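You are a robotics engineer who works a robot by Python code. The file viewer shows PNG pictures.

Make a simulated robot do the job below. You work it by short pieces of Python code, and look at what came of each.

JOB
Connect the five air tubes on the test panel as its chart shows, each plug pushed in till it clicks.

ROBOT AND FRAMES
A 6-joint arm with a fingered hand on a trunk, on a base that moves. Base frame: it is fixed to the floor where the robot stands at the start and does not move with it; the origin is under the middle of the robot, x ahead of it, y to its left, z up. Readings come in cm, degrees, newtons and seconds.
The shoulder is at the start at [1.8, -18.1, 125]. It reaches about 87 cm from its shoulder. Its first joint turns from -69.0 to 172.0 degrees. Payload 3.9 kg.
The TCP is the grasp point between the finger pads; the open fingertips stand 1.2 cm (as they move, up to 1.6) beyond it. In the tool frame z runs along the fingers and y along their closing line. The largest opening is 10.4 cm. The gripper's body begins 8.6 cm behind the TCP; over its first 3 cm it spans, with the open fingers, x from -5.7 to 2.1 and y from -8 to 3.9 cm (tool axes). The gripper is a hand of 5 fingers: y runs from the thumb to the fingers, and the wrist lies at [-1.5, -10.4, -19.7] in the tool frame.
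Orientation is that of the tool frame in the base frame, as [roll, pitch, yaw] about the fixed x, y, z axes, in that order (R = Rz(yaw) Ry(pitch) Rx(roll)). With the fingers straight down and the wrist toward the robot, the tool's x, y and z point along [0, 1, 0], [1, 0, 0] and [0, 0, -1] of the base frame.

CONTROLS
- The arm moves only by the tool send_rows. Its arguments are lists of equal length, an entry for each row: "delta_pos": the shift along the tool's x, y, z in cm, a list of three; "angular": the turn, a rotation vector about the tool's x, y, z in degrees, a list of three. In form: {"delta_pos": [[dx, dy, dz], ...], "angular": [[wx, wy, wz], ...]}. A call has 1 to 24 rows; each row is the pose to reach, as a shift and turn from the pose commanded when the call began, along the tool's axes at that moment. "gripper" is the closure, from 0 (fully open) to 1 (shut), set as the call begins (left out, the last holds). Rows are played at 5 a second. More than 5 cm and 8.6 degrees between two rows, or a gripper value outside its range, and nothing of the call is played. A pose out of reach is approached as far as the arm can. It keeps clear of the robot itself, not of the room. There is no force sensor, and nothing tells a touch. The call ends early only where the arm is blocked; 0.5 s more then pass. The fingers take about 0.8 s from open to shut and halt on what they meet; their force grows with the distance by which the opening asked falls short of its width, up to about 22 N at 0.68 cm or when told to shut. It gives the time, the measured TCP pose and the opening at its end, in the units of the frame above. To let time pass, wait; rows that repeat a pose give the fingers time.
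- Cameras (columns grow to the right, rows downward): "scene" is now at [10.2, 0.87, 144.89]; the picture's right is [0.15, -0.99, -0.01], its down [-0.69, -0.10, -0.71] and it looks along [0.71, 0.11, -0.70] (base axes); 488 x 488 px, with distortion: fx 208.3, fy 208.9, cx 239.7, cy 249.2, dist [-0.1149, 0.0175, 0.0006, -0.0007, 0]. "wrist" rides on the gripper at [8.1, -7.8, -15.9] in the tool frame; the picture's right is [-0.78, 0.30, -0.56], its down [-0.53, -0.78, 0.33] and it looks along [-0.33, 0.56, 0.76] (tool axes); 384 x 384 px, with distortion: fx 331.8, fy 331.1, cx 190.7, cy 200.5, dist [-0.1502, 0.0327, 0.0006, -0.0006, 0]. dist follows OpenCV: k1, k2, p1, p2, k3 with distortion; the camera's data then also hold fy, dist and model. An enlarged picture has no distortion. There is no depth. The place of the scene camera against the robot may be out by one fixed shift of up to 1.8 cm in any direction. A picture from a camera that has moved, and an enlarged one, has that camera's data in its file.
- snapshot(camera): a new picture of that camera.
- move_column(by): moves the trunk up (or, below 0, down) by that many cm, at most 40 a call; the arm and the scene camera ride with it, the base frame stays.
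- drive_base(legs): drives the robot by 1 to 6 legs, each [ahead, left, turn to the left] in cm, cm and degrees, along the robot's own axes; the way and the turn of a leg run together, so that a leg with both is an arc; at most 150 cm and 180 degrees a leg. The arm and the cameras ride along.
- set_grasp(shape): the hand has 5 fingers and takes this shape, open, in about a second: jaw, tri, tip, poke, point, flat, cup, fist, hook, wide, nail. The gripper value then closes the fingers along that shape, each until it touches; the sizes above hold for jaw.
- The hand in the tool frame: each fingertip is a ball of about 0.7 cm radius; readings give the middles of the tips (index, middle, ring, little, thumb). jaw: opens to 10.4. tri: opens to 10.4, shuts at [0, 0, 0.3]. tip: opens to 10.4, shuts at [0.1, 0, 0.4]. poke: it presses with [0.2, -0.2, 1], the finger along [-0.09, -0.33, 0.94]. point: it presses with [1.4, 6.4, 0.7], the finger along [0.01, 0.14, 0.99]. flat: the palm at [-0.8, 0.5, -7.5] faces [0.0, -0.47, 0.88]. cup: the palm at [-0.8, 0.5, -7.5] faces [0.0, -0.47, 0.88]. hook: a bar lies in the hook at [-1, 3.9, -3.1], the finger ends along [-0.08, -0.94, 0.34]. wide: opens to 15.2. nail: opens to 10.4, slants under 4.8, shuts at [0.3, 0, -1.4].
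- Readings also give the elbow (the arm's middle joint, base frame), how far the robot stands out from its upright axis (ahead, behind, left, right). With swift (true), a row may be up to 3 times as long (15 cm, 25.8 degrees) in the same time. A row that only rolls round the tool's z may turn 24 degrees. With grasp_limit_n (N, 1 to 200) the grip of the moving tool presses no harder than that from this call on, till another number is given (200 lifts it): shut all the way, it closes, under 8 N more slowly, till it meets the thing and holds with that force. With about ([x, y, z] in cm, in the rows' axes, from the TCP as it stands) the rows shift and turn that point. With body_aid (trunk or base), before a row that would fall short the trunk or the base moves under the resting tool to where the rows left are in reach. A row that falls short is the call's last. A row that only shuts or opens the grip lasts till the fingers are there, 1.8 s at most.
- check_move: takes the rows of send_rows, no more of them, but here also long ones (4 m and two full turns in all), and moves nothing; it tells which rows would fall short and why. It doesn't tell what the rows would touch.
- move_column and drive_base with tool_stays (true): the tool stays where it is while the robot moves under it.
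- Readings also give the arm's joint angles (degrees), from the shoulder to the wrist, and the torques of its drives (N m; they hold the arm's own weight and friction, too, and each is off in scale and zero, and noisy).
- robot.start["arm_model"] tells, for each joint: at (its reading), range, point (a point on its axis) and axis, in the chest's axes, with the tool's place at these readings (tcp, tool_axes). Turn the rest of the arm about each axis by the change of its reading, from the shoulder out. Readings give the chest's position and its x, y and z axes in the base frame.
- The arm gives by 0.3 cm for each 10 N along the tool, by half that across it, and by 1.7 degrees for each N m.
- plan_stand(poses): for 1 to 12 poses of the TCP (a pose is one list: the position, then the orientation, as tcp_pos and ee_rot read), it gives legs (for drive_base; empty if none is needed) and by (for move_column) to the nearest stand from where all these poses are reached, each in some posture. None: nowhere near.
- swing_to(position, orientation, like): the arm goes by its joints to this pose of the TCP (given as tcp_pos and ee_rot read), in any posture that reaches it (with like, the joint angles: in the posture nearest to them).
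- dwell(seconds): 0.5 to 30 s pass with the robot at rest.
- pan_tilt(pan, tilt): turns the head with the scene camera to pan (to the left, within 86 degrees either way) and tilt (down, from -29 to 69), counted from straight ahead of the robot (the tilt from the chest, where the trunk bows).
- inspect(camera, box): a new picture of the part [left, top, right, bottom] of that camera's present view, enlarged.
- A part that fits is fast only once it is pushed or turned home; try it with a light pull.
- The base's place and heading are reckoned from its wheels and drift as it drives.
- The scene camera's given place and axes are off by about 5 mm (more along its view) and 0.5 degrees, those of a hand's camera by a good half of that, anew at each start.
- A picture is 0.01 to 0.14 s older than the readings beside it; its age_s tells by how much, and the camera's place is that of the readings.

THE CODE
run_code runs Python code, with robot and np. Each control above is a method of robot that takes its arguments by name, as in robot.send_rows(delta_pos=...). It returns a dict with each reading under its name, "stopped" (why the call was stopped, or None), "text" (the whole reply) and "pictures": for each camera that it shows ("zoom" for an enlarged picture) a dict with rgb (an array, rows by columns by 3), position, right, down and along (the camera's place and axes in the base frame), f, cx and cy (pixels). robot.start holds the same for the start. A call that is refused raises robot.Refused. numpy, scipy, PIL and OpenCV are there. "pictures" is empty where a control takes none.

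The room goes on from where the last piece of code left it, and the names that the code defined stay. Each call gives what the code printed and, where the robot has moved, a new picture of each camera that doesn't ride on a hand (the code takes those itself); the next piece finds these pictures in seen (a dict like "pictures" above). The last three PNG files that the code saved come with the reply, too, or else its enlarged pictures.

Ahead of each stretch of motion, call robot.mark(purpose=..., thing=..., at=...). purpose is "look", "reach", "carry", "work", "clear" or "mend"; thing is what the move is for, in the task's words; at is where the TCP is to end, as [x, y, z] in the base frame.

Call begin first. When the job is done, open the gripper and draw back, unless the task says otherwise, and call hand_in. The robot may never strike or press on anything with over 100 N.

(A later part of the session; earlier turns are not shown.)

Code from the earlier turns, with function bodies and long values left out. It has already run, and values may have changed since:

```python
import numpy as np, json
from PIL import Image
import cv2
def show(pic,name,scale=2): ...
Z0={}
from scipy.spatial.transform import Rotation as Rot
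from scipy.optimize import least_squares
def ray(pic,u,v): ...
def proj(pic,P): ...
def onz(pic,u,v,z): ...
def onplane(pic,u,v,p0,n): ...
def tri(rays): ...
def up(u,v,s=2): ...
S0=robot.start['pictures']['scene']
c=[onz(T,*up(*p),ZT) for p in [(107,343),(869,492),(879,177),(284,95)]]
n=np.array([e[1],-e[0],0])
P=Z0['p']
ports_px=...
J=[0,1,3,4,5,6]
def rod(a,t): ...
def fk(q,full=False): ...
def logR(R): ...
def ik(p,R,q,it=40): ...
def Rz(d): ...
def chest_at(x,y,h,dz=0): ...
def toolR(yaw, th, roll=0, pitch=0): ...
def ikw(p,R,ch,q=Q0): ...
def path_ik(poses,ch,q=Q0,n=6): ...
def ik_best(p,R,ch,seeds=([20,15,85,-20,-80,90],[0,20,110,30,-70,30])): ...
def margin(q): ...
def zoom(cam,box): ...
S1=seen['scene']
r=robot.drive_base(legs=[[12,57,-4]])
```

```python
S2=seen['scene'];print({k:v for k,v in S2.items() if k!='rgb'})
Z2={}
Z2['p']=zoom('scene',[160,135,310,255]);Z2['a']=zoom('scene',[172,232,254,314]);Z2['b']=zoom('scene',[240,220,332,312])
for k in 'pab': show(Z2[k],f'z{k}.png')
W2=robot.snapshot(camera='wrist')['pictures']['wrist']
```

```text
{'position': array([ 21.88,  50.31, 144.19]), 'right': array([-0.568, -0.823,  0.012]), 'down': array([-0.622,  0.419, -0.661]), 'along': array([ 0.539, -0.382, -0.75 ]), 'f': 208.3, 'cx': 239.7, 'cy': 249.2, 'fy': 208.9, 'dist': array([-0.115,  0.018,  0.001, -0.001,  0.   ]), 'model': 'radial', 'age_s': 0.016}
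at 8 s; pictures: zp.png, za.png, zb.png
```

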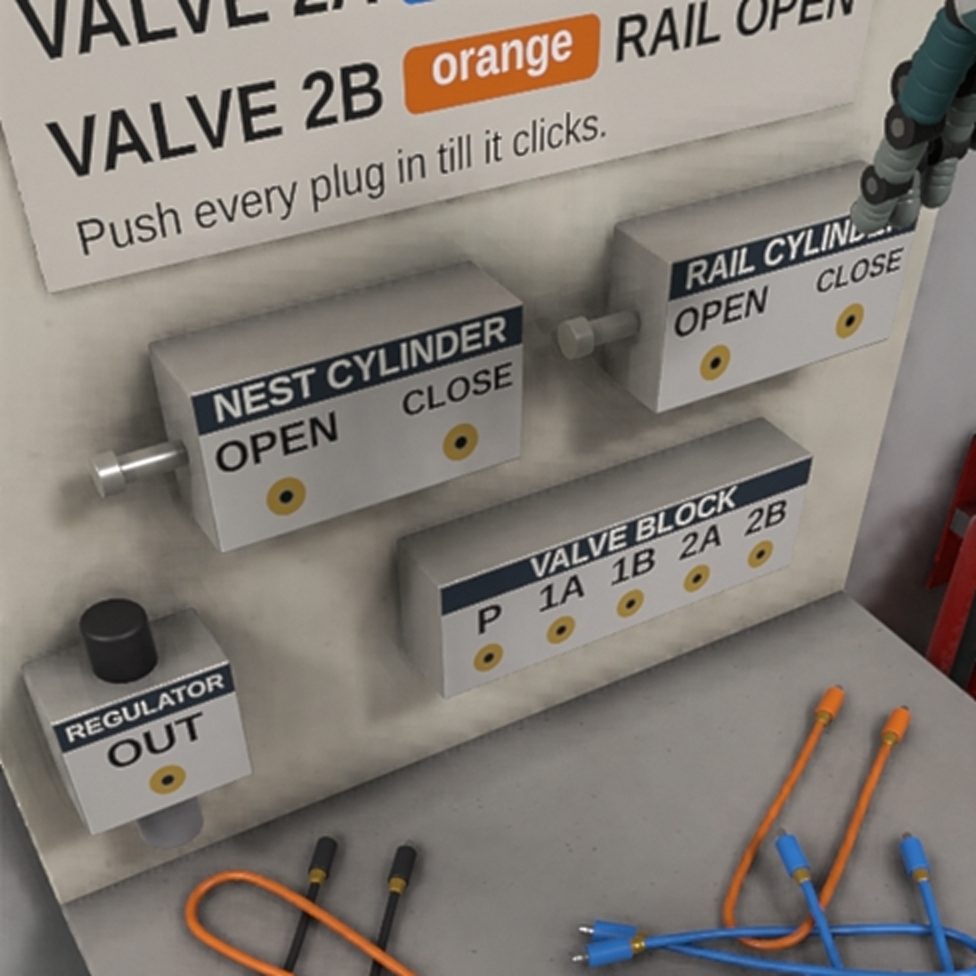

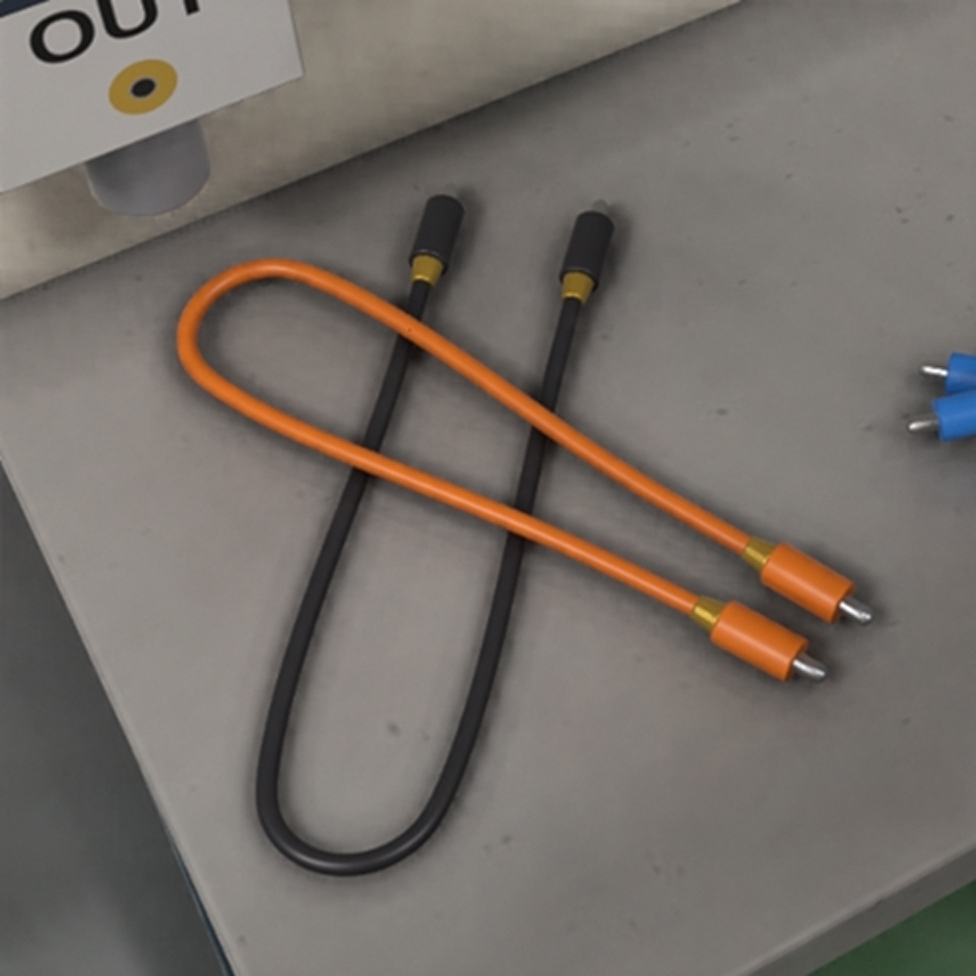

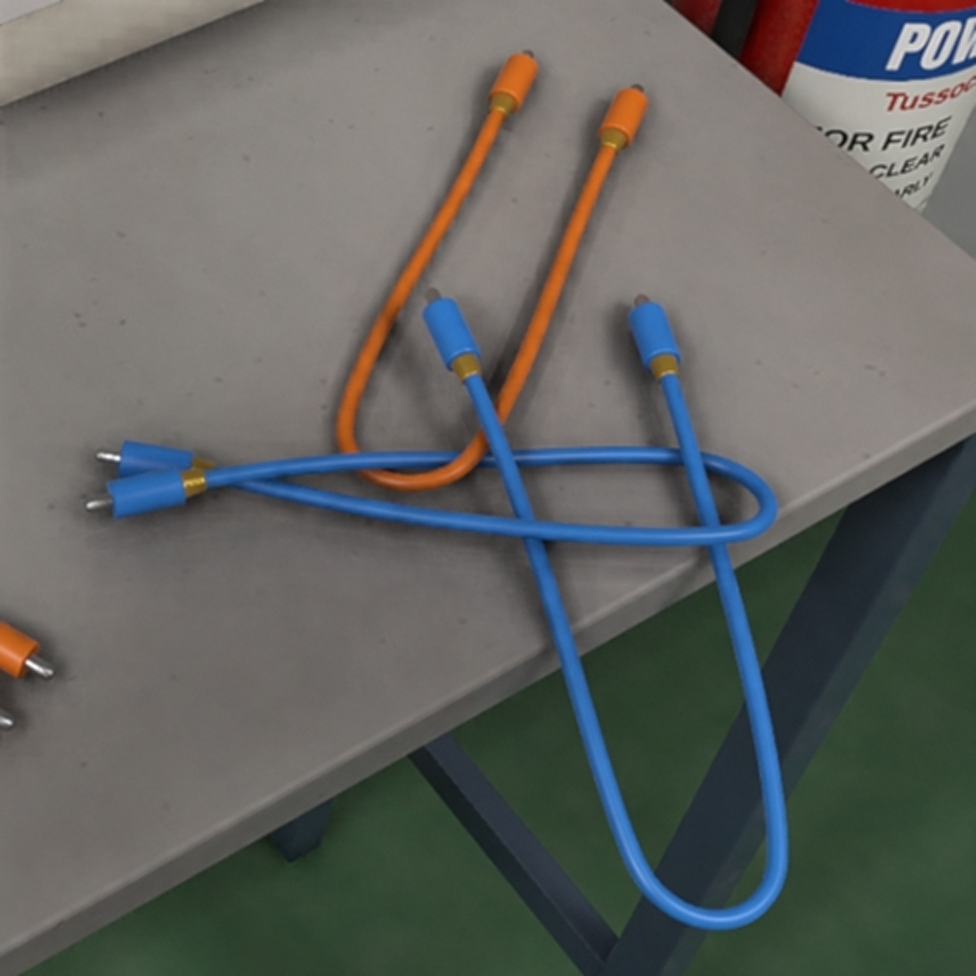

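```python
show(W2,'w.png')
Z2['t']=zoom('scene',[155,195,350,390]);show(Z2['t'],'t.png')
```

```text
at 8 s; pictures: w.png, t.png
```

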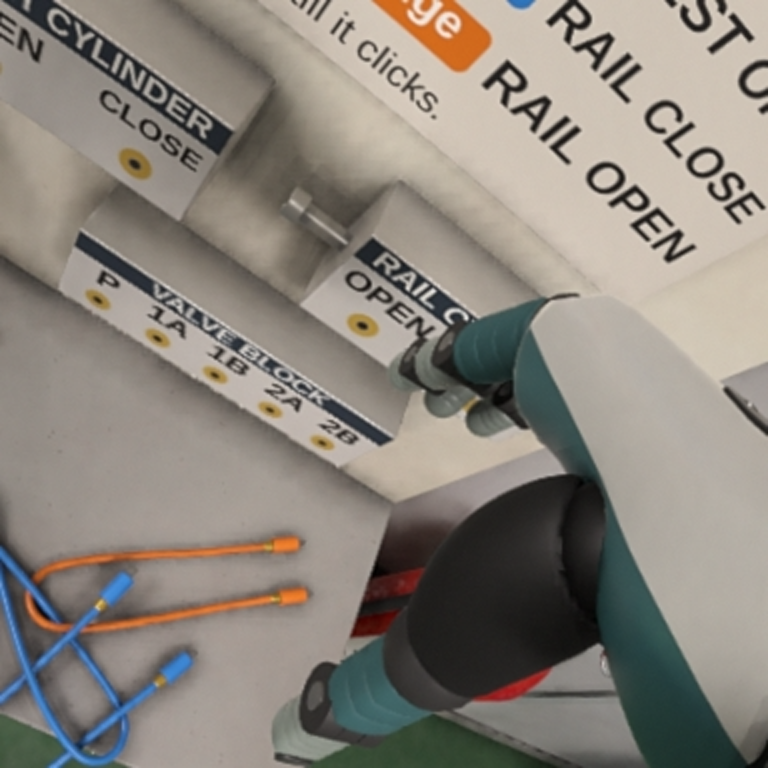

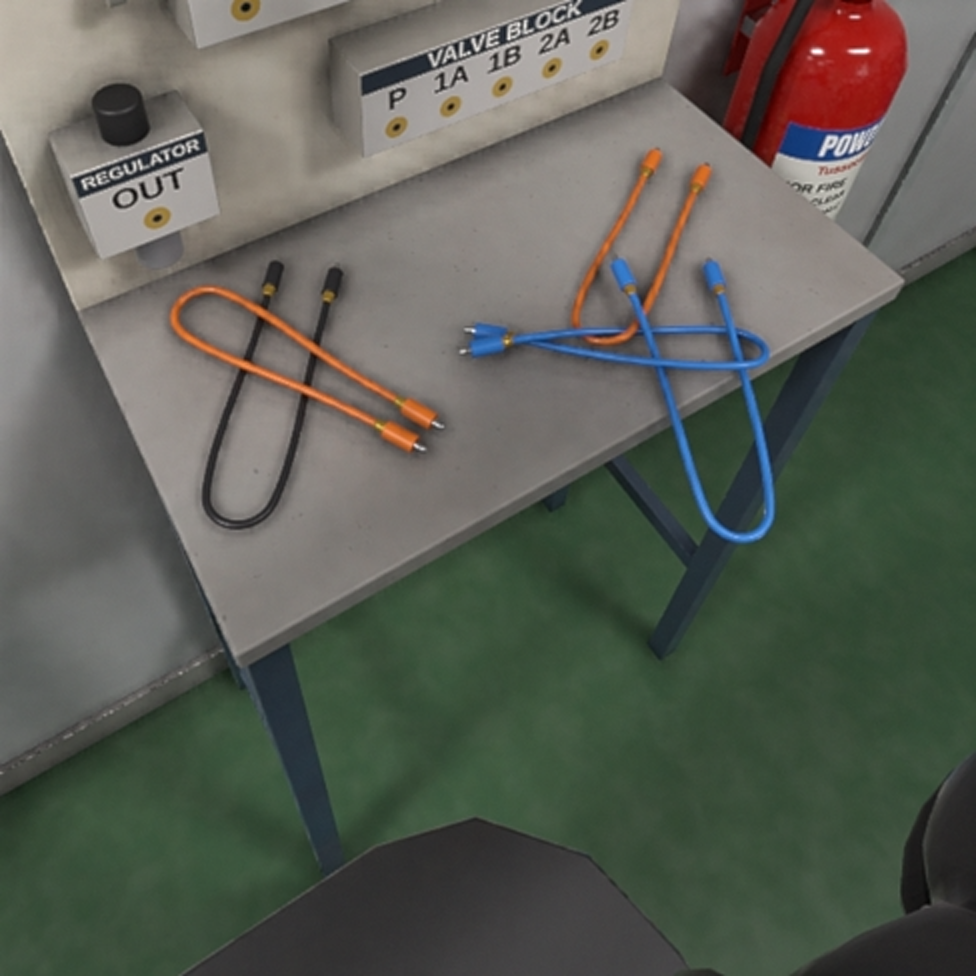

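```python
from scipy import ndimage as ndi
def rings(pic,minarea=25):
    im=pic['rgb'].astype(np.float32);S=3
    im=cv2.resize(im,None,fx=S,fy=S,interpolation=cv2.INTER_CUBIC)
    R,G,B=im[...,0],im[...,1],im[...,2]
    yl=(np.minimum(R,G*1.25)-B)/(R+20)
    m=(yl>0.33)&(G>0.62*R)&(G<1.0*R)&(R>60)
    lab,nn=ndi.label(m);out=[]
    for i,sl in enumerate(ndi.find_objects(lab)):
        mm=lab[sl]==i+1;f=ndi.binary_fill_holes(mm)
        if f.sum()<minarea*S*S or f.sum()-mm.sum()<0.03*f.sum(): continue
        cs,_=cv2.findContours(np.pad(f,1).astype(np.uint8),cv2.RETR_EXTERNAL,cv2.CHAIN_APPROX_NONE)
        (cx,cy),(a,b),an=cv2.fitEllipse(cs[0])
        if abs(np.pi*a*b/4/f.sum()-1)>0.12: continue
        h=np.argwhere(f&~mm).mean(0)
        out.append(dict(c=np.array([(cx-1+sl[1].start+.5)/S-.5,(cy-1+sl[0].start+.5)/S-.5]),ax=(a/S,b/S),an=an,h=np.array([(h[1]+sl[1].start+.5)/S-.5,(h[0]+sl[0].start+.5)/S-.5])))
    return out
PORT={k:onplane(P,*up(*v),c[2]-5.1*n,n) for k,v in ports_px.items()}
def port_obs(pic,tol=2.4):
    o={}
    for rg in rings(pic):
        oo,d=ray(pic,*rg['c'])
        k=min(PORT,key=lambda k:np.linalg.norm(np.cross(PORT[k]-oo,d)))
        if np.linalg.norm(np.cross(PORT[k]-oo,d))<tol: o[k]=rg
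    return o
Z2['l']=zoom('scene',[160,160,245,245]);Z2['r']=zoom('scene',[215,145,305,235])
W2z=zoom('wrist',[20,50,220,250])
OBS=[]
for tag,pic in [('S0',Z0['l']),('S0',Z0['r']),('S2',Z2['l']),('S2',Z2['r']),('W2',W2z)]:
    o=port_obs(pic);print(tag,{k:(v['c'].round(1),(v['h']-v['c']).round(1)) for k,v in o.items()})
    for k,v in o.items(): OBS.append((tag,k,ray(pic,*v['c'])))
for k in PORT:
    rr=[(t,r_) for t,kk,r_ in OBS if kk==k]
    print(k,PORT[k])
    for pair in [('S0','S2'),('S2','W2')]:
        q=[r_ for t,r_ in rr if t in pair]
        if len(set(t for t,_ in rr if t in pair))==2: p,e_=tri(q);print('    ',pair,p,np.round(e_,2))
```

```text
S0 {'NO': (array([249.5, 171.2]), array([-0.4,  0.2])), 'NC': (array([396.3, 186.4]), array([-0.4,  0.3])), 'REG': (array([176.7, 346.3]), array([-0.4,  0.3])), 'P': (array([443.5, 380.9]), array([-0.2,  0.4]))}
S0 {'NC': (array([  9.4, 161.1]), array([-2.5, -0.2])), 'RO': (array([244.3, 185.1]), array([-0.3,  0.2])), 'RC': (array([395. , 200.6]), array([-0.2,  0.2])), 'P': (array([ 50.5, 338.7]), array([-0.2,  0.3])), '1A': (array([115.7, 347.2]), array([-0.3,  0.2])), '1B': (array([182. , 355.8]), array([-0.2,  0.3])), '2A': (array([249.8, 364.5]), array([-0.2,  0.2])), '2B': (array([318.9, 373.5]), array([-0.2,  0.2]))}
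S2 {'NC': (array([404.8, 153.3]), array([0.3, 0.4])), 'NO': (array([248.9, 201.9]), array([0.2, 0.3])), 'P': (array([429.7, 346. ]), array([0.4, 0.3])), 'REG': (array([142.9, 455.1]), array([0.2, 0.4]))}
S2 {'RC': (array([410.5, 124.4]), array([0.2, 0.2])), 'RO': (array([297.5, 159.7]), array([0.3, 0.2])), 'NC': (array([ 83.7, 226.3]), array([0.3, 0.3])), '2B': (array([335.5, 320.3]), array([0.2, 0.1])), '2A': (array([282.1, 340.6]), array([0.2, 0.2])), '1B': (array([226.3, 361.8]), array([0.4, 0.4])), '1A': (array([168.1, 383.9]), array([0.1, 0. ])), 'P': (array([107.1, 407.1]), array([0.4, 0.4]))}
W2 {'NC': (array([99.2, 68.8]), array([-0.4,  0.5])), 'P': (array([ 66.9, 196.7]), array([-0.1,  0.6])), 'RO': (array([312.2, 222.8]), array([-0.2,  0.3])), '1A': (array([124.9, 233.2]), array([-0.4,  0.4])), '1B': (array([178.7, 267.1]), array([-0.3,  0.4])), '2A': (array([228.9, 298.7]), array([-0.2,  0.3])), '2B': (array([276. , 328.3]), array([-0.1,  0.3]))}
NO [ 70.48   30.704 109.927]
     ('S0', 'S2') [ 69.305  30.065 110.556] [0.04 0.04]
NC [ 69.897  21.449 109.919]
     ('S0', 'S2') [ 68.756  20.968 110.54 ] [0.07 0.07 0.03 0.05]
     ('S2', 'W2') [ 69.74   20.394 109.859] [0.05 0.08 0.13]
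RO [ 68.931   6.116 109.968]
     ('S0', 'S2') [ 67.594   5.958 110.692] [0.04 0.04]
     ('S2', 'W2') [ 68.908   4.659 109.674] [0.01 0.01]
RC [ 68.349  -3.124 109.952]
     ('S0', 'S2') [ 66.939  -3.049 110.755] [0.03 0.03]
REG [71.021 39.291 95.684]
     ('S0', 'S2') [69.875 38.564 96.472] [0.04 0.04]
P [69.808 20.038 95.668]
     ('S0', 'S2') [68.602 19.58  96.54 ] [0.05 0.07 0.04 0.08]
     ('S2', 'W2') [69.587 18.962 95.514] [0.03 0.07 0.1 ]
1A [69.498 15.115 95.635]
     ('S0', 'S2') [68.237 14.762 96.592] [0.07 0.07]
     ('S2', 'W2') [69.298 13.983 95.467] [0.06 0.06]
1B [69.185 10.153 95.624]
     ('S0', 'S2') [67.893  9.952 96.628] [0.07 0.07]
     ('S2', 'W2') [68.99   8.992 95.422] [0.03 0.03]
2A [68.875  5.225 95.624]
     ('S0', 'S2') [67.55   5.142 96.665] [0.07 0.07]
     ('S2', 'W2') [68.665  4.006 95.402] [0. 0.]
2B [68.567  0.333 95.634]
     ('S0', 'S2') [67.204  0.339 96.701] [0.07 0.07]
     ('S2', 'W2') [68.341 -0.991 95.377] [0.02 0.02]
at 8 s; pictures: 023_zoom.png, 024_zoom.png, 025_zoom.png
```

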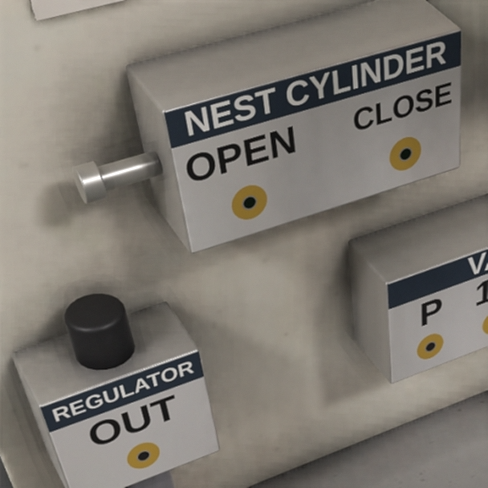

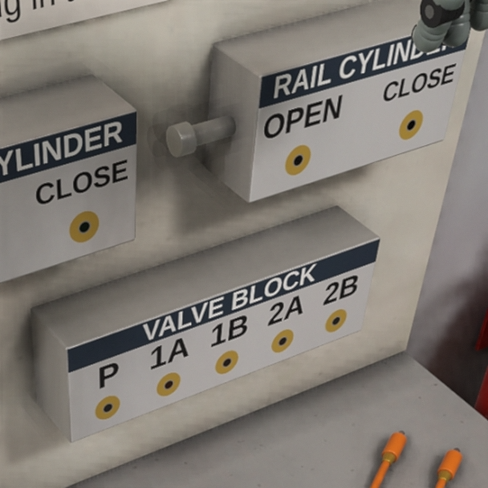

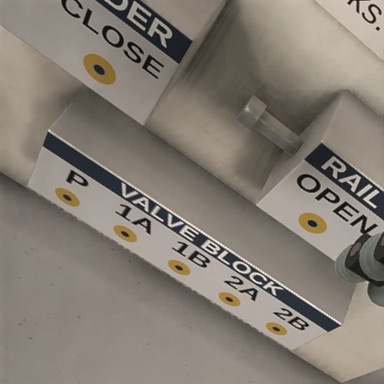

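```python
def ncoord(pic,u,v):
    o,d=ray(pic,u,v);return np.array([d@pic['right'],d@pic['down']])/(d@pic['along'])
def camR(pic): return Rot.from_matrix(np.array([pic['right'],pic['down'],pic['along']]).T).as_matrix()
def nc(pic,u,v):
    if 'dist' in pic: return ncoord(pic,u,v)
    return np.array([(u-pic['cx'])/pic['f'],(v-pic['cy'])/pic['f']])
ob=[]
for tag,pic in [('S0',Z0['l']),('S0',Z0['r']),('S2',Z2['l']),('S2',Z2['r']),('W2',W2z)]:
    for k,v in port_obs(pic).items():
        if 20<v['c'][0]<pic['rgb'].shape[1]-20: ob.append((tag,k,nc(pic,*v['c']),1/0.0003))
man={'FL':[('S0','t',107,343),('S2','t',238,657)],'FR':[('S0','t',869,492),('S2','t',903,280)],'BR':[('S0','t',879,177),('S2','t',663,78)],'BL':[('S0','t',284,95),('S2','t',78,310)],
'k1f':[('S0','a',652,268),('S2','a',427,268)],'k2f':[('S0','a',721,343),('S2','a',577,288)],'k2t':[('S0','a',815,298),('S2','a',603,202)],
'oA1f':[('S0','a',509,603),('S2','a',708,614)],'oA2f':[('S0','a',588,590),('S2','a',758,553)],'oA1t':[('S0','a',520,706),('S2','a',825,673)],'oA2t':[('S0','a',597,694),('S2','a',871,617)],
'oB1f':[('S0','b',769,122),('S2','b',504,103)],'oB2f':[('S0','b',824,206),('S2','b',613,141)],'oB1t':[('S0','b',853,97),('S2','b',529,53)],'oB2t':[('S0','b',911,180),('S2','b',638,87)],
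'b1ff':[('S0','b',170,211),('S2','b',194,482)],'b1nf':[('S0','b',201,208),('S2','b',203,467)],'b1ft':[('S0','b',96,181),('S2','b',86,505)],'b1nt':[('S0','b',155,154),('S2','b',97,455)],
'b2lf':[('S0','b',447,273),('S2','b',466,367)],'b2rf':[('S0','b',618,393),('S2','b',665,367)],'b2lt':[('S0','b',496,202),('S2','b',431,291)],'b2rt':[('S0','b',678,329),('S2','b',640,297)],
'b2apex':[('S0','b',195,826),('S2','b',725,919)],'oAapex':[('S0','a',530,196),('S2','a',200,300)]}
X0={}
for k,l in man.items():
    rr=[]
    for tag,z,u,v in l:
        pic={'S0':Z0,'S2':Z2}[tag][z];rr.append(ray(pic,*up(u,v)));ob.append((tag,k,nc(pic,*up(u,v)),1/(0.02 if 'apex' in k else 0.0015)))
    X0[k]=tri(rr)[0]
# panel frame: origin at port 1B, x into the panel, y left, z up
Rp=Rz(-3.6);op=np.array([69,9,95.4])
cams={'S0':S0,'S2':S2,'W2':W2};ck=list(cams);mk=list(man)
def ports_local(a):
    return {'P':[0,10,0],'1A':[0,5,0],'1B':[0,0,0],'2A':[0,-5,0],'2B':[0,-10,0],'REG':[0,a[0],a[1]],'NO':[0,a[2],a[6]],'NC':[0,a[3],a[6]],'RO':[0,a[4],a[6]],'RC':[0,a[5],a[6]]}
def unpack(x):
    C={k:(Rp.T@(cams[k]['position']-op)+x[6*i:6*i+3],cv2.Rodrigues(x[6*i+3:6*i+6])[0]@Rp.T@camR(cams[k])) for i,k in enumerate(ck)}
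    X={k:np.array(v,float) for k,v in ports_local(x[18:25]).items()}
    X.update({k:x[25+3*i:28+3*i] for i,k in enumerate(mk)});return C,X
def res(x):
    C,X=unpack(x);r=[]
    for t,k,m,w in ob:
        p=C[t][1].T@(X[k]-C[t][0]);r+=list((p[:2]/p[2]-m)*w)
    zs=np.array([X[k][2] for k in('FL','FR','BR','BL')]);r+=list((zs-zs.mean())/0.1)
    for i in range(3): r+=list(x[6*i:6*i+3]/3)+list(x[6*i+3:6*i+6]/0.02)
    return np.array(r)
x0=np.r_[np.zeros(18),[29.3,0,20.6,11.3,-4,-13.3,14.3],np.concatenate([Rp.T@(X0[k]-op) for k in mk])]
sol=least_squares(res,x0);C,X=unpack(sol.x)
print(np.sqrt(np.mean(sol.fun**2)),sol.x[:18].reshape(3,6),sol.x[18:25])
for k in mk: print(k,X[k], Rp@X[k]+op)
for k in ['k2','oA1','oA2','oB1','oB2','b1f','b1n','b2l','b2r']:
    d=X[k+'t']-X[k+'f'];print(k,np.linalg.norm(d).round(2),np.degrees(np.arctan2(d[1],d[0])).round(1),np.degrees(np.arcsin(d[2]/np.linalg.norm(d))).round(1))
```

```text
0.35101276068914367 [[-0.887 -1.461  0.76   0.001  0.003  0.001]
 [-0.508 -0.07   0.721  0.004  0.003  0.005]
 [ 0.333 -0.081  0.024 -0.003  0.007  0.008]] [ 29.664   0.004  20.826  11.453  -4.169 -13.547  14.568]
FL [-26.521  36.751 -12.093] [44.839 47.343 83.307]
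FR [-26.484 -24.172 -12.09 ] [ 41.05  -13.461  83.31 ]
BR [  5.268 -24.6   -12.081] [ 72.713 -15.882  83.319]
BL [  5.391  36.9   -12.055] [76.698 45.488 83.345]
k1f [ -1.169  22.73  -11.057] [69.261 31.758 84.343]
k2f [ -4.23   18.884 -11.178] [65.964 28.113 84.222]
k2t [ -1.289  16.421 -11.292] [68.744 25.469 84.108]
oA1f [-16.945  21.18  -10.996] [53.418 31.202 84.404]
oA2f [-15.901  18.907 -10.996] [54.318 28.868 84.404]
oA1t [-20.354  19.242 -11.168] [49.895 29.482 84.232]
oA2t [-19.398  17.118 -11.254] [50.715 27.303 84.146]
oB1f [ -5.861 -13.123 -11.043] [62.326 -3.73  84.357]
oB2f [ -9.667 -15.701 -11.2  ] [58.366 -6.063 84.2  ]
oB1t [ -3.632 -16.375 -11.366] [64.347 -7.115 84.034]
oB2t [ -7.556 -18.981 -11.384] [60.267 -9.469 84.016]
b1ff [-15.779   9.16  -10.332] [53.827 19.132 85.068]
b1nf [-15.026   8.222 -10.905] [54.52  18.149 84.495]
b1ft [-14.475  12.737 -10.867] [55.353 22.621 84.533]
b1nt [-12.491  11.03  -11.26 ] [57.226 20.792 84.14 ]
b2lf [-16.694  -2.107  -9.975] [52.206  7.945 85.425]
b2rf [-19.86   -9.161 -11.   ] [48.604  1.104 84.4  ]
b2lt [-13.178  -3.24   -9.843] [55.645  6.593 85.557]
b2rt [-16.617 -10.885 -11.173] [51.732 -0.82  84.227]
b2apex [-36.302   1.966 -14.939] [32.894 13.241 80.461]
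oAapex [  2.241  29.367 -11.979] [73.08  38.168 83.421]
k2 3.84 -39.9 -1.7
oA1 3.92 -150.4 -2.5
oA2 3.94 -152.9 -3.8
oB1 3.96 -55.6 -4.7
oB2 3.9 -57.2 -2.7
b1f 3.85 70.0 -8.0
b1n 3.8 47.9 -5.4
b2l 3.7 -17.9 2.0
b2r 3.68 -28.0 -2.7
at 8 s; pictures: none, as the robot has not moved
```

```python
H2=zoom('scene',[285,30,435,180]);
def pose_of(r): return np.array(r['tcp_pos'],float),Rot.from_euler('xyz',r['ee_rot'],degrees=True).as_matrix()
LAST=r
p,R=pose_of(r)
im=cv2.resize(H2['rgb'],None,fx=2,fy=2,interpolation=cv2.INTER_CUBIC).copy()
off=Rp@sol.x[6:9]-Rp@sol.x[12:15]
for t,col in [([0,0,0],(255,0,0)),([8.1,-7.8,-15.9],(0,255,0)),([-1.5,-10.4,-19.7],(0,0,255))]+[(f,(255,255,0)) for f in r['fingertips']]:
    u=proj(H2,p+R@np.array(t)-off)[0]*2+.5;cv2.circle(im,tuple(int(x) for x in u),4,col,-1)
Image.fromarray(im).save('h.png')
print(H2['f'],np.linalg.norm(p+R@np.array([8.1,-7.8,-15.9])-H2['position']),(p+R@np.array([8.1,-7.8,-15.9])-H2['position'])@H2['along'],(p+R@np.array([-1.5,-10.4,-19.7])-H2['position'])@H2['along'])
```

```text
507.6 40.6296166087668 28.55660348404414 27.48307198663026
at 8 s; pictures: h.png
```

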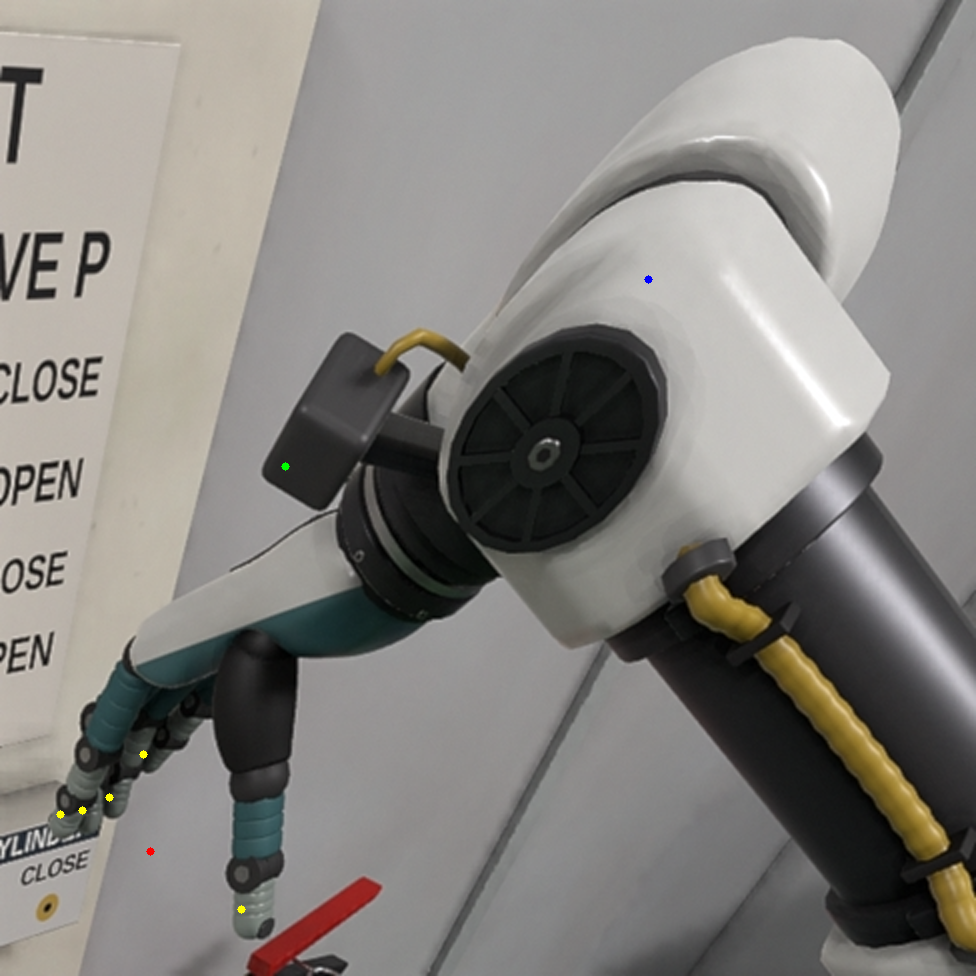

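```python
robot.mark(purpose='reach',thing='plug of an air tube',at=[51.3,8,123.4])
r=robot.set_grasp(shape='tip');LAST=r
print(r['text'])
show(zoom('scene',[280,100,360,180]),'h.png')
show(robot.snapshot(camera='wrist')['pictures']['wrist'],'w.png')
```

```text
clock: 8.4
tcp_pos: [51.28, 8.02, 123.44]
ee_rot: [180.0, -0.1, 85.5]
finger_gap: 10.35
shape: tip
fingertips: [[0.03, 5.79, 0.27], [-0.91, -0.36, -4.19], [-2.5, -0.86, -5.08], [-3.63, -0.89, -5.54], [0.04, -5.94, 0.23]]
joint angles: [36.4, 86.2, 0.0, 116.0, 85.5, -89.7, 25.9]
joint torques: [6.95, 11.05, -1.29, -0.88, -1.09, 0.51, -0.25]
elbow: [15.36, 4.68, 124.96]
trunk travel left (down, up): [-35.4, 10.3]
robot x, y, heading: [13.97, 55.82, -4.5]
stands out: [47.9, 30.0, 29.1, 58.3]
chest position: [11.62, 55.69, 125.04]
chest axes: [[0.9965, -0.0783, -0.0297], [0.0784, 0.9969, 0.0041], [0.0293, -0.0064, 0.9996]]
head pan, tilt: [-30.1, 47.1]
at 8 s; pictures: scene, h.png, w.png
```

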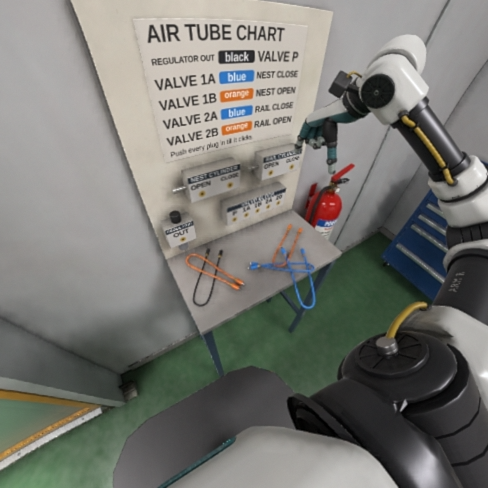

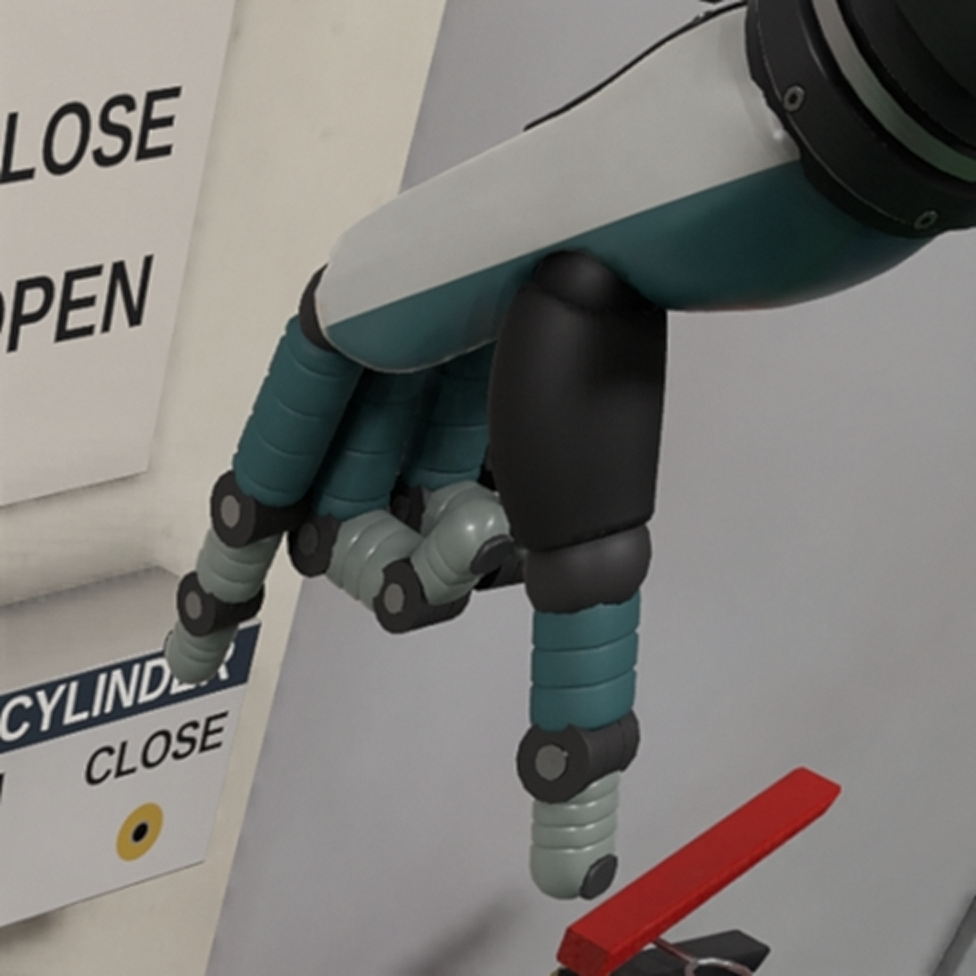

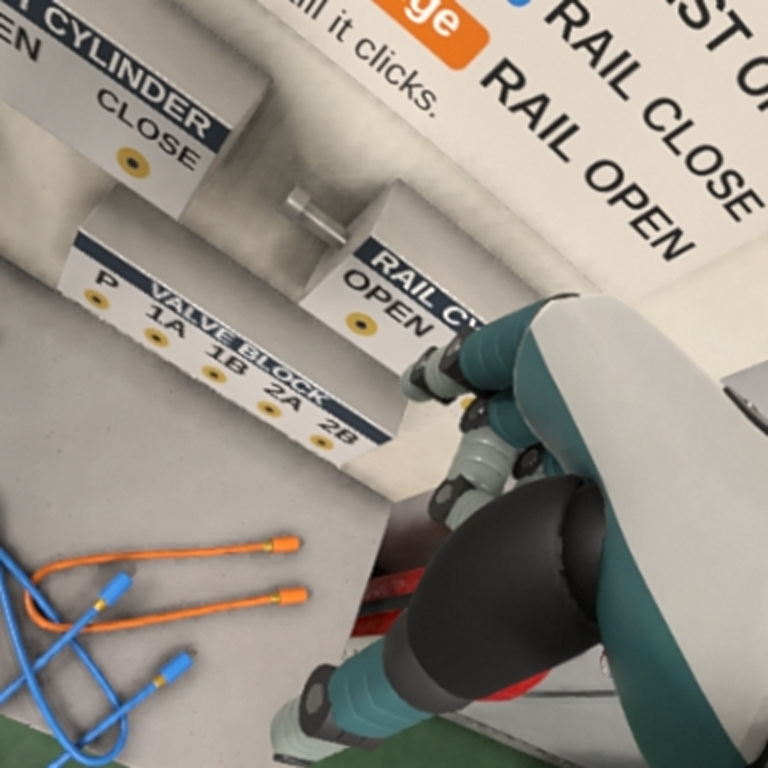

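```python
PL={k:np.array(v,float) for k,v in ports_local(sol.x[18:25]).items()}
XL={k:v.copy() for k,v in X.items()}
ZTAB=-12.08
# base<-local from the wrist view
_Rw=camR(W2)@C['W2'][1].T
LR=Rz(np.degrees(np.arctan2(_Rw[1,0],_Rw[0,0])));Lo=W2['position']-_Rw@C['W2'][0]
print(Lo,np.degrees(logR(_Rw)))
def toB(p,R=None): return (LR@np.array(p,float)+Lo) if R is None else (LR@np.array(p,float)+Lo,LR@R)
def toL(p,R=None): return LR.T@(np.array(p,float)-Lo) if R is None else (LR.T@(np.array(p,float)-Lo),LR.T@R)
PZ=np.array([0.05,0,0.33])
def gpose(pinch,yaw,th,roll=0,pitch=0):
    R=toolR(yaw,th,roll,pitch);return np.array(pinch,float)-R@PZ,R
# block outlines
for nm,pts in {'nest':[(193,396),(522,306),(521,456),(222,552)],'rail':[(671,263),(657,412),(886,340)],'valve':[(442,588),(812,458),(445,696)],'reg':[(52,725),(228,661),(251,773),(92,833)]}.items():
    o=C['S2'][0];out=[]
    for u,v in pts:
        d=C['S2'][1]@np.r_[nc(Z2['p'],*up(u,v)),1];out.append((o-d*o[0]/d[0]).round(1)[1:])
    print(nm,out)
BOX={'panel':([5.2,-25,-13],[9,37,80]),'valve':([0,-12.6,-2.2],[6,12.6,6.5]),'nest':([0,8.2,12.2],[6,24.1,21]),'rail':([0,-16.8,12.2],[6,-0.9,21]),'reg':([0,25,-2.2],[6,34.3,6.5]),'knob':([1,28,-7],[4.5,31.5,10]),'table':([-26.5,-24.4,-16],[6,36.9,ZTAB]),'ext':([-12,-50,-25],[6,-27,22])}
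def chest_of(r): return np.array(r['chest position'],float),Rot.from_matrix(np.array(r['chest axes']).T).as_matrix()
def q_of(r): return np.array(r['joint angles'],float)[J]
def spheres(q,ch):
    p,R,pts,axs=fk(q,True);S=[]
    for nm,t,rr in [('pip',[0.5,3,-4],1.0),('knuckle',[1,3,-8],1.3),('little',[-4.2,2,-4.3],1.0),('thumb',[0.5,-3,-7],1.6),('palm',[-1.5,-2,-11],3.8),('cam',[8.6,-8.6,-17],2.3)]: S.append((nm,p+R@np.array(t),rr))
    w=pts[4];a6=axs[5]*np.sign(axs[5]@(p-w))
    S+=[('flange',w+7*a6,3.7),('wrist',w+2.5*axs[4],4.8),('wrist',w-2.5*axs[4],4.8),('motor',w-6*a6,4.2)]
    for s in (0.2,0.4,0.6,0.8): S.append(('fore',w+(pts[2]-w)*s,5))
    S.append(('elbow',pts[2],6.5))
    return [(nm,toL(ch[1]@c_+ch[0]),rr) for nm,c_,rr in S]
def clear(q,ch):
    out=[]
    for nm,c_,rr in spheres(q,ch):
        for b,(lo,hi) in BOX.items():
            d=np.linalg.norm(np.maximum(0,np.maximum(np.array(lo)-c_,c_-np.array(hi))))-rr
            if nm in('pip','little') and b=='table': d+=2
            out.append((round(d,1),nm,b))
    return min(out)
ch=chest_of(LAST)
def plug_pinch(k,back=2.3):
    a=XL[k+'t']-XL[k+'f'];a/=np.linalg.norm(a);return XL[k+'t']-back*a,np.degrees(np.arctan2(a[1],a[0]))
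for k in ['oB2','k2','b2l','b2r','b1f','b1n']:
    pp,yw=plug_pinch(k)
    for th in (38,45):
        for dy in (0,10):
            q,er=ik_best(*toB(*gpose(pp,yw+dy,th)),ch);print(k,pp.round(1),round(yw+dy),th,q.round(0),round(er,2),clear(q,ch))
for k in PL:
    for roll in (0,25):
        q,er=ik_best(*toB(*gpose(PL[k]+[-1.4,0,0],0,38,roll)),ch);print(k,roll,q.round(0),round(er,2),clear(q,ch))
```

```text
[68.95   9.028 95.545] [ 0.173 -0.435 -4.052]
nest [array([24.3, 20.7]), array([ 8. , 20.7]), array([ 7.9, 12.7]), array([24.3, 12.7])]
rail [array([-0.5, 20.8]), array([-0.6, 12.7]), array([-16.8,  12.6])]
valve [array([12.8,  6.1]), array([-12.8,   6.1]), array([12.9, -1.7])]
reg [array([34.2,  6.2]), array([25.1,  6.3]), array([25.2, -1.8]), array([34.2, -1.7])]
oB2 [ -8.8 -17.  -11.3] -57 38 [ 41.  20.  38. -35. -84. 152.] 0.0 (np.float64(1.6), 'cam', 'valve')
oB2 [ -8.8 -17.  -11.3] -47 38 [ 32.  22.  51. -32. -81. 143.] 0.01 (np.float64(2.8), 'little', 'table')
oB2 [ -8.8 -17.  -11.3] -57 45 [ 37.  20.  40. -40. -82. 158.] 0.0 (np.float64(2.1), 'little', 'table')
oB2 [ -8.8 -17.  -11.3] -47 45 [ 29.  22.  53. -37. -78. 150.] 0.02 (np.float64(2.1), 'little', 'table')
k2 [ -3.1  17.9 -11.2] -40 38 [ 33. -15.  53. -63. -95. 151.] 0.0 (np.float64(-1.0), 'cam', 'reg')
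k2 [ -3.1  17.9 -11.2] -30 38 [ 27. -15.  63. -65. -87. 141.] 0.0 (np.float64(0.2), 'cam', 'reg')
k2 [ -3.1  17.9 -11.2] -40 45 [ 31. -16.  53. -69. -91. 158.] 0.0 (np.float64(0.1), 'cam', 'reg')
k2 [ -3.1  17.9 -11.2] -30 45 [ 24. -16.  63. -70. -83. 148.] 0.02 (np.float64(1.9), 'cam', 'reg')
b2l [-15.4  -2.5  -9.9] -18 38 [ -0.  18. 103. -30. -83. 123.] 0.0 (np.float64(4.2), 'little', 'table')
b2l [-15.4  -2.5  -9.9] -8 38 [ -5.  23. 107. -23. -76. 119.] 0.0 (np.float64(4.2), 'little', 'table')
b2l [-15.4  -2.5  -9.9] -18 45 [ -4.  17. 103. -35. -76. 131.] 0.01 (np.float64(3.4), 'little', 'table')
b2l [-15.4  -2.5  -9.9] -8 45 [ -9.  23. 106. -28. -69. 128.] 0.02 (np.float64(3.4), 'little', 'table')
b2r [-18.6  -9.8 -11.1] -28 38 [ -3.  28.  98. -22. -86. 135.] 0.02 (np.float64(3.1), 'little', 'table')
b2r [-18.6  -9.8 -11.1] -18 38 [ -9.  34. 102. -17. -78. 133.] 0.01 (np.float64(3.0), 'little', 'table')
b2r [-18.6  -9.8 -11.1] -28 45 [ -6.  27.  98. -28. -80. 143.] 0.0 (np.float64(2.3), 'little', 'table')
b2r [-18.6  -9.8 -11.1] -18 45 [-13.  33. 102. -23. -72. 142.] 0.0 (np.float64(2.3), 'little', 'table')
b1f [-15.3  10.6 -10.5] 70 38 [-17.  48. 114.  47. -37.  49.] 0.0 (np.float64(3.6), 'little', 'table')
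b1f [-15.3  10.6 -10.5] 80 38 [-13.  52. 110.  66. -39.  30.] 0.0 (np.float64(3.6), 'little', 'table')
b1f [-15.3  10.6 -10.5] 70 45 [-18.  51. 112.  58. -30.  45.] 0.0 (np.float64(2.8), 'little', 'table')
b1f [-15.3  10.6 -10.5] 80 45 [-13.  54. 107.  81. -35.  23.] 0.02 (np.float64(2.8), 'little', 'table')
b1n [-14.    9.3 -11. ] 48 38 [-15.  34. 115.  15. -46.  75.] 0.01 (np.float64(3.1), 'little', 'table')
b1n [-14.    9.3 -11. ] 58 38 [-16.  41. 114.  29. -41.  64.] 0.0 (np.float64(3.1), 'little', 'table')
b1n [-14.    9.3 -11. ] 48 45 [-18.  36. 113.  16. -35.  79.] 0.0 (np.float64(2.3), 'little', 'table')
b1n [-14.    9.3 -11. ] 58 45 [-18.  43. 112.  35. -31.  65.] 0.0 (np.float64(2.3), 'little', 'table')
P 0 [ 24.  -1.  96. -39. -82.  96.] 0.0 (np.float64(2.7), 'pip', 'valve')
P 25 [ 26.  10. 101.  -6. -95. 106.] 0.0 (np.float64(2.7), 'pip', 'valve')
1A 0 [ 24.   7.  95. -30. -82.  97.] 0.0 (np.float64(2.7), 'pip', 'valve')
1A 25 [ 26.  19.  99.   3. -93. 108.] 0.0 (np.float64(2.7), 'pip', 'valve')
1B 0 [ 24.  16.  93. -22. -80.  98.] 0.0 (np.float64(2.7), 'pip', 'valve')
1B 25 [ 26.  28.  96.  12. -89. 108.] 0.0 (np.float64(2.7), 'pip', 'valve')
2A 0 [ 24.  23.  90. -15. -77.  99.] 0.0 (np.float64(2.7), 'pip', 'valve')
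2A 25 [ 26.  35.  90.  18. -84. 107.] 0.01 (np.float64(2.7), 'pip', 'valve')
2B 0 [ 24.  30.  85.  -8. -73. 100.] 0.0 (np.float64(2.7), 'pip', 'valve')
2B 25 [ 28.  40.  83.  24. -79. 104.] 0.0 (np.float64(3.0), 'cam', 'rail')
REG 0 [ 23. -23.  87. -71. -75. 103.] 8.47 (np.float64(3.9), 'thumb', 'reg')
REG 25 [ 26. -23.  96. -42. -89. 103.] 2.59 (np.float64(3.2), 'pip', 'reg')
NO 0 [ 40. -22.  98. -59. -94.  83.] 0.0 (np.float64(2.7), 'pip', 'nest')
NO 25 [  45.  -11.  104.  -29. -114.   95.] 0.0 (np.float64(2.7), 'pip', 'nest')
NC 0 [ 41.  -4. 102. -42. -99.  82.] 0.0 (np.float64(2.7), 'pip', 'nest')
NC 25 [  44.    8.  105.   -9. -115.  100.] 0.52 (np.float64(2.6), 'pip', 'nest')
RO 0 [ 39.  25.  98. -12. -97.  89.] 0.0 (np.float64(2.7), 'pip', 'rail')
RO 25 [  42.   36.   95.   20. -105.  104.] 0.0 (np.float64(2.7), 'pip', 'rail')
RC 0 [ 39.  38.  88.   1. -88.  90.] 0.0 (np.float64(2.7), 'pip', 'rail')
RC 25 [ 47.  45.  80.  27. -95.  97.] 0.0 (np.float64(2.9), 'pip', 'rail')
at 8 s; pictures: none, as the robot has not moved
```

```python
from scipy.interpolate import PchipInterpolator
from scipy.spatial.transform import RotationSpline
CMD=list(pose_of(LAST))
def plan(wps,v=3.0,w=7.5,start=None,ease=True,nmin=2):
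    # wps: local poses (p,R); gives base poses, one a row
    P_=[np.array((start or CMD)[0])]+[toB(*x)[0] for x in wps];R_=[(start or CMD)[1]]+[toB(*x)[1] for x in wps]
    d=[max(np.linalg.norm(P_[i+1]-P_[i])/v,np.degrees(np.linalg.norm(logR(R_[i+1]@R_[i].T)))/w,1e-3) for i in range(len(wps))]
    t=np.r_[0,np.cumsum(d)]
    if len(wps)==1: fp=lambda s:P_[0]+np.outer(s/t[-1],P_[1]-P_[0])
    else: fp=PchipInterpolator(t,np.array(P_))
    fr=RotationSpline(t,Rot.from_matrix(np.array(R_)))
    s=np.linspace(0,t[-1],400);pp=fp(s);rr=fr(s)
    c_=np.maximum(np.linalg.norm(np.diff(pp,axis=0),axis=1)/v,np.degrees((rr[1:]*rr[:-1].inv()).magnitude())/w)+1e-9
    c_=np.r_[0,np.cumsum(c_)];L=c_[-1]
    nrow=max(nmin,int(np.ceil(L+(1.0 if ease else 0))))
    wt=np.ones(nrow)
    if ease and nrow>=3: wt[0]=0.6;wt[-1]=0.4
    u=np.cumsum(wt)/wt.sum()*L;ss=np.interp(u,c_,s)
    return [(a,b) for a,b in zip(fp(ss),fr(ss).as_matrix())]
def sim(rows,q=None,verbose=False):
    ch=chest_of(LAST);q=q_of(LAST) if q is None else q;worst=(99,);mm=99;me=0;dq=0
    for p,R in rows:
        q2,er=ikw(p,R,ch,q);dq=max(dq,np.abs(q2-q).max());q=q2;cl=clear(q,ch);worst=min(worst,cl);mm=min(mm,margin(q));me=max(me,er)
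        if verbose: print(toL(p).round(1),q.round(0),round(er,2),cl)
    print('rows',len(rows),'clear',worst,'margin %.0f err %.2f maxdq %.0f'%(mm,me,dq),'q',q.round(0));return q
def rel(rows):
    p0,R0=CMD
    return dict(delta_pos=[(R0.T@(p-p0)).round(4).tolist() for p,R in rows],angular=[np.degrees(Rot.from_matrix(R0.T@R).as_rotvec()).round(4).tolist() for p,R in rows])
def play(rows,**kw):
    global LAST,CMD
    k=int(np.ceil(len(rows)/24));m=int(np.ceil(len(rows)/k))
    for i in range(0,len(rows),m):
        part=rows[i:i+m];r=robot.send_rows(**rel(part),**kw);LAST=r
        p,R=pose_of(r);ep=p-part[-1][0];eR=np.degrees(logR(R@part[-1][1].T))
        print('t',r['clock'],'pinch',(toL(p+R@PZ)).round(2),'err',(LR.T@ep).round(2),eR.round(1),'gap',r['finger_gap'],'q',q_of(r).round(0),'stopped',r['stopped'])
        if r['stopped']: print(r['text']);CMD=[p,R];return r
        CMD=[part[-1][0].copy(),part[-1][1].copy()]
    return r
def mark(purpose,thing,rows): robot.mark(purpose=purpose,thing=thing,at=[float(x) for x in rows[-1][0].round(1)])
pp,yw=plug_pinch('oB2')
A1=gpose([-11,-8,3],5,38)
A2=gpose(pp+[-1.5,1.5,4.5],-55,42)
rows1=plan([gpose([-14,-4,14],45,20),A1],w=7.8);q=sim(rows1,verbose=True)
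rows2=plan([A2],start=rows1[-1],w=7.8);q=sim(rows2,q,verbose=True)
print(robot.check_move(**rel(rows1+rows2[1::2]))['text'])
```

```text
[-17.2  -2.3  26.5] [ 35.  83. 117.  81. -90.  31.] 1.35 (np.float64(15.7), 'pip', 'rail')
[-16.7  -2.5  24.3] [ 32.  80. 119.  76. -90.  40.] 3.23 (np.float64(13.5), 'pip', 'rail')
[-16.1  -2.7  22.2] [ 29.  78. 121.  72. -89.  49.] 4.31 (np.float64(11.7), 'pip', 'rail')
[-15.6  -3.1  20. ] [ 26.  76. 122.  68. -89.  56.] 5.27 (np.float64(10.4), 'pip', 'rail')
[-15.   -3.4  17.9] [ 22.  73. 123.  64. -89.  64.] 6.16 (np.float64(9.7), 'pip', 'rail')
[-14.5  -3.8  15.8] [ 18.  72. 123.  60. -87.  72.] 6.99 (np.float64(9.4), 'knuckle', 'rail')
[-14.   -4.2  13.7] [ 13.  71. 124.  55. -85.  80.] 7.68 (np.float64(9.5), 'knuckle', 'rail')
[-13.4  -4.8  11.7] [  6.  71. 124.  49. -81.  89.] 8.04 (np.float64(9.8), 'pip', 'rail')
[-12.9  -5.4   9.7] [  0.  71. 124.  41. -77.  99.] 7.52 (np.float64(10.2), 'pip', 'rail')
[-12.4  -6.1   7.7] [ -6.  71. 122.  32. -74. 110.] 5.78 (np.float64(11.1), 'pip', 'rail')
[-11.9  -6.8   5.8] [-11.  72. 119.  23. -71. 123.] 1.42 (np.float64(11.7), 'pip', 'valve')
[-11.4  -7.7   4. ] [ -5.  60. 116.  13. -76. 120.] 0.0 (np.float64(12.0), 'pip', 'valve')
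[-11.2  -8.    3.2] [ -3.  55. 114.   9. -77. 119.] 0.0 (np.float64(12.0), 'pip', 'valve')
rows 13 clear (np.float64(9.4), 'knuckle', 'rail') margin 20 err 8.04 maxdq 13 q [ -3.  55. 114.   9. -77. 119.]
[-11.2  -8.6   2.5] [  1.  49. 112.   4. -81. 117.] 0.01 (np.float64(12.2), 'pip', 'valve')
[-11.1  -9.5   1.3] [  5.  41. 107.  -4. -85. 117.] 0.01 (np.float64(11.6), 'cam', 'rail')
[-11.  -10.4   0. ] [  9.  35. 102. -12. -87. 118.] 0.0 (np.float64(10.5), 'cam', 'rail')
[-10.9 -11.3  -1.2] [ 13.  31.  96. -18. -88. 122.] 0.0 (np.float64(9.3), 'cam', 'rail')
[-10.8 -12.2  -2.4] [ 16.  28.  90. -24. -90. 126.] 0.0 (np.float64(8.0), 'cam', 'rail')
[-10.7 -13.1  -3.6] [ 20.  25.  82. -28. -91. 131.] 0.0 (np.float64(6.8), 'cam', 'rail')
[-10.6 -14.1  -4.8] [ 24.  23.  74. -32. -92. 137.] 0.0 (np.float64(5.6), 'cam', 'rail')
[-10.5 -15.   -6.1] [ 29.  22.  64. -34. -93. 144.] 0.0 (np.float64(4.4), 'cam', 'rail')
[-10.4 -15.3  -6.6] [ 31.  21.  60. -35. -93. 147.] 0.0 (np.float64(4.0), 'cam', 'rail')
rows 9 clear (np.float64(4.0), 'cam', 'rail') margin 22 err 0.01 maxdq 10 q [ 31.  21.  60. -35. -93. 147.]
would fall short: row 1, 2, 3, 4, 5, 6, 7, 8, 9, 10, 11, 12, 13, 14, 15, 16, 17 (row 1: the arm can't take that pose from this posture; short by 1.2 cm and 4.0 degrees; another posture of the arm reaches the last pose; with body_aid the robot looks for a place from which the rows are in reach)
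fingertips at the last pose, as now bent (base frame): [[52.8, -8.5, 89.5], [55.9, -2.0, 92.2], [55.3, -0.4, 91.7], [54.7, 0.7, 91.4], [62.5, -1.9, 89.5]]
at 8 s; pictures: scene
```

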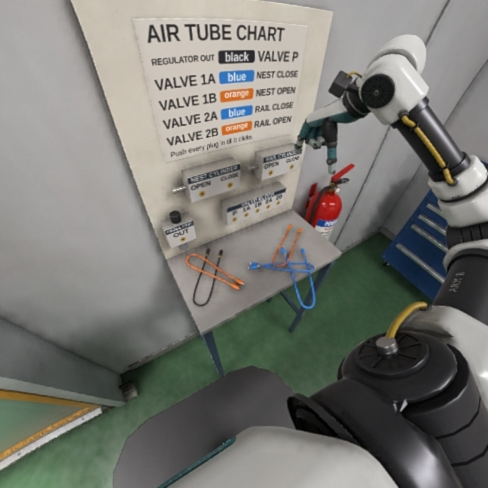

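```python
ch=chest_of(LAST)
qa=q_of(LAST);qb,er=ik_best(*toB(*A1),ch,seeds=([-3,55,114,9,-77,119],));print(qb,er)
cl=[]
for s in np.linspace(0,1,9):
    q=qa+(qb-qa)*s;p,R=fk(q);cl.append(clear(q,ch)[0]);print(toL(ch[1]@p+ch[0]).round(1),clear(q,ch))
def eul(R): return Rot.from_matrix(R).as_euler('xyz',degrees=True).round(2).tolist()
def like(q): q=[float(round(x,1)) for x in q];return q[:2]+[0.0]+q[2:]
if min(cl)>4:
    pB,RB=toB(*A1)
    robot.mark(purpose='reach',thing='plug of an orange air tube',at=pB.round(1).tolist())
    r=robot.swing_to(position=pB.round(2).tolist(),orientation=eul(RB),like=like(qb));LAST=r
    print(r['text']);print(pB,eul(RB));CMD=[pB,RB]
    Wa=robot.snapshot(camera='wrist')['pictures']['wrist'];show(Wa,'w.png')
```

```text
[ -3.034  54.863 114.189   9.329 -77.188 119.105] 0.0007796191484952491
[-17.5  -2.   28.1] (np.float64(17.3), 'pip', 'rail')
[-15.1  -2.8  25. ] (np.float64(13.6), 'pip', 'rail')
[-13.   -3.6  21.8] (np.float64(10.5), 'pip', 'rail')
[-11.4  -4.5  18.5] (np.float64(8.4), 'pip', 'rail')
[-10.3  -5.3  15.2] (np.float64(7.8), 'pip', 'rail')
[-9.7 -6.1 11.9] (np.float64(8.0), 'pip', 'rail')
[-9.6 -6.8  8.8] (np.float64(8.8), 'pip', 'rail')
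[-10.2  -7.5   5.9] (np.float64(10.4), 'pip', 'rail')
[-11.2  -8.    3.2] (np.float64(12.0), 'pip', 'valve')
clock: 11.9
tcp_pos: [57.28, 1.83, 98.73]
ee_rot: [-179.8, -38.0, 0.7]
finger_gap: 10.42
shape: tip
fingertips: [[0.01, 5.76, 0.19], [-0.91, -0.33, -4.69], [-2.45, -0.68, -5.47], [-3.61, -0.98, -6.21], [-0.04, -6.01, 0.23]]
joint angles: [-2.4, 54.6, 0.0, 114.7, 9.3, -78.1, 118.8]
joint torques: [7.4, 11.28, -1.25, 3.85, -1.54, 0.18, -0.2]
elbow: [13.71, 11.45, 105.5]
trunk travel left (down, up): [-35.4, 10.3]
robot x, y, heading: [13.97, 55.82, -4.5]
stands out: [49.3, 30.0, 29.1, 57.5]
chest position: [11.63, 55.73, 125.02]
chest axes: [[0.9965, -0.0783, -0.0298], [0.0784, 0.9969, 0.0038], [0.0294, -0.0061, 0.9995]]
head pan, tilt: [-30.1, 47.1]
[57.17   1.822 98.774] [180.0, -38.0, 0.95]
at 12 s; pictures: scene, w.png
```

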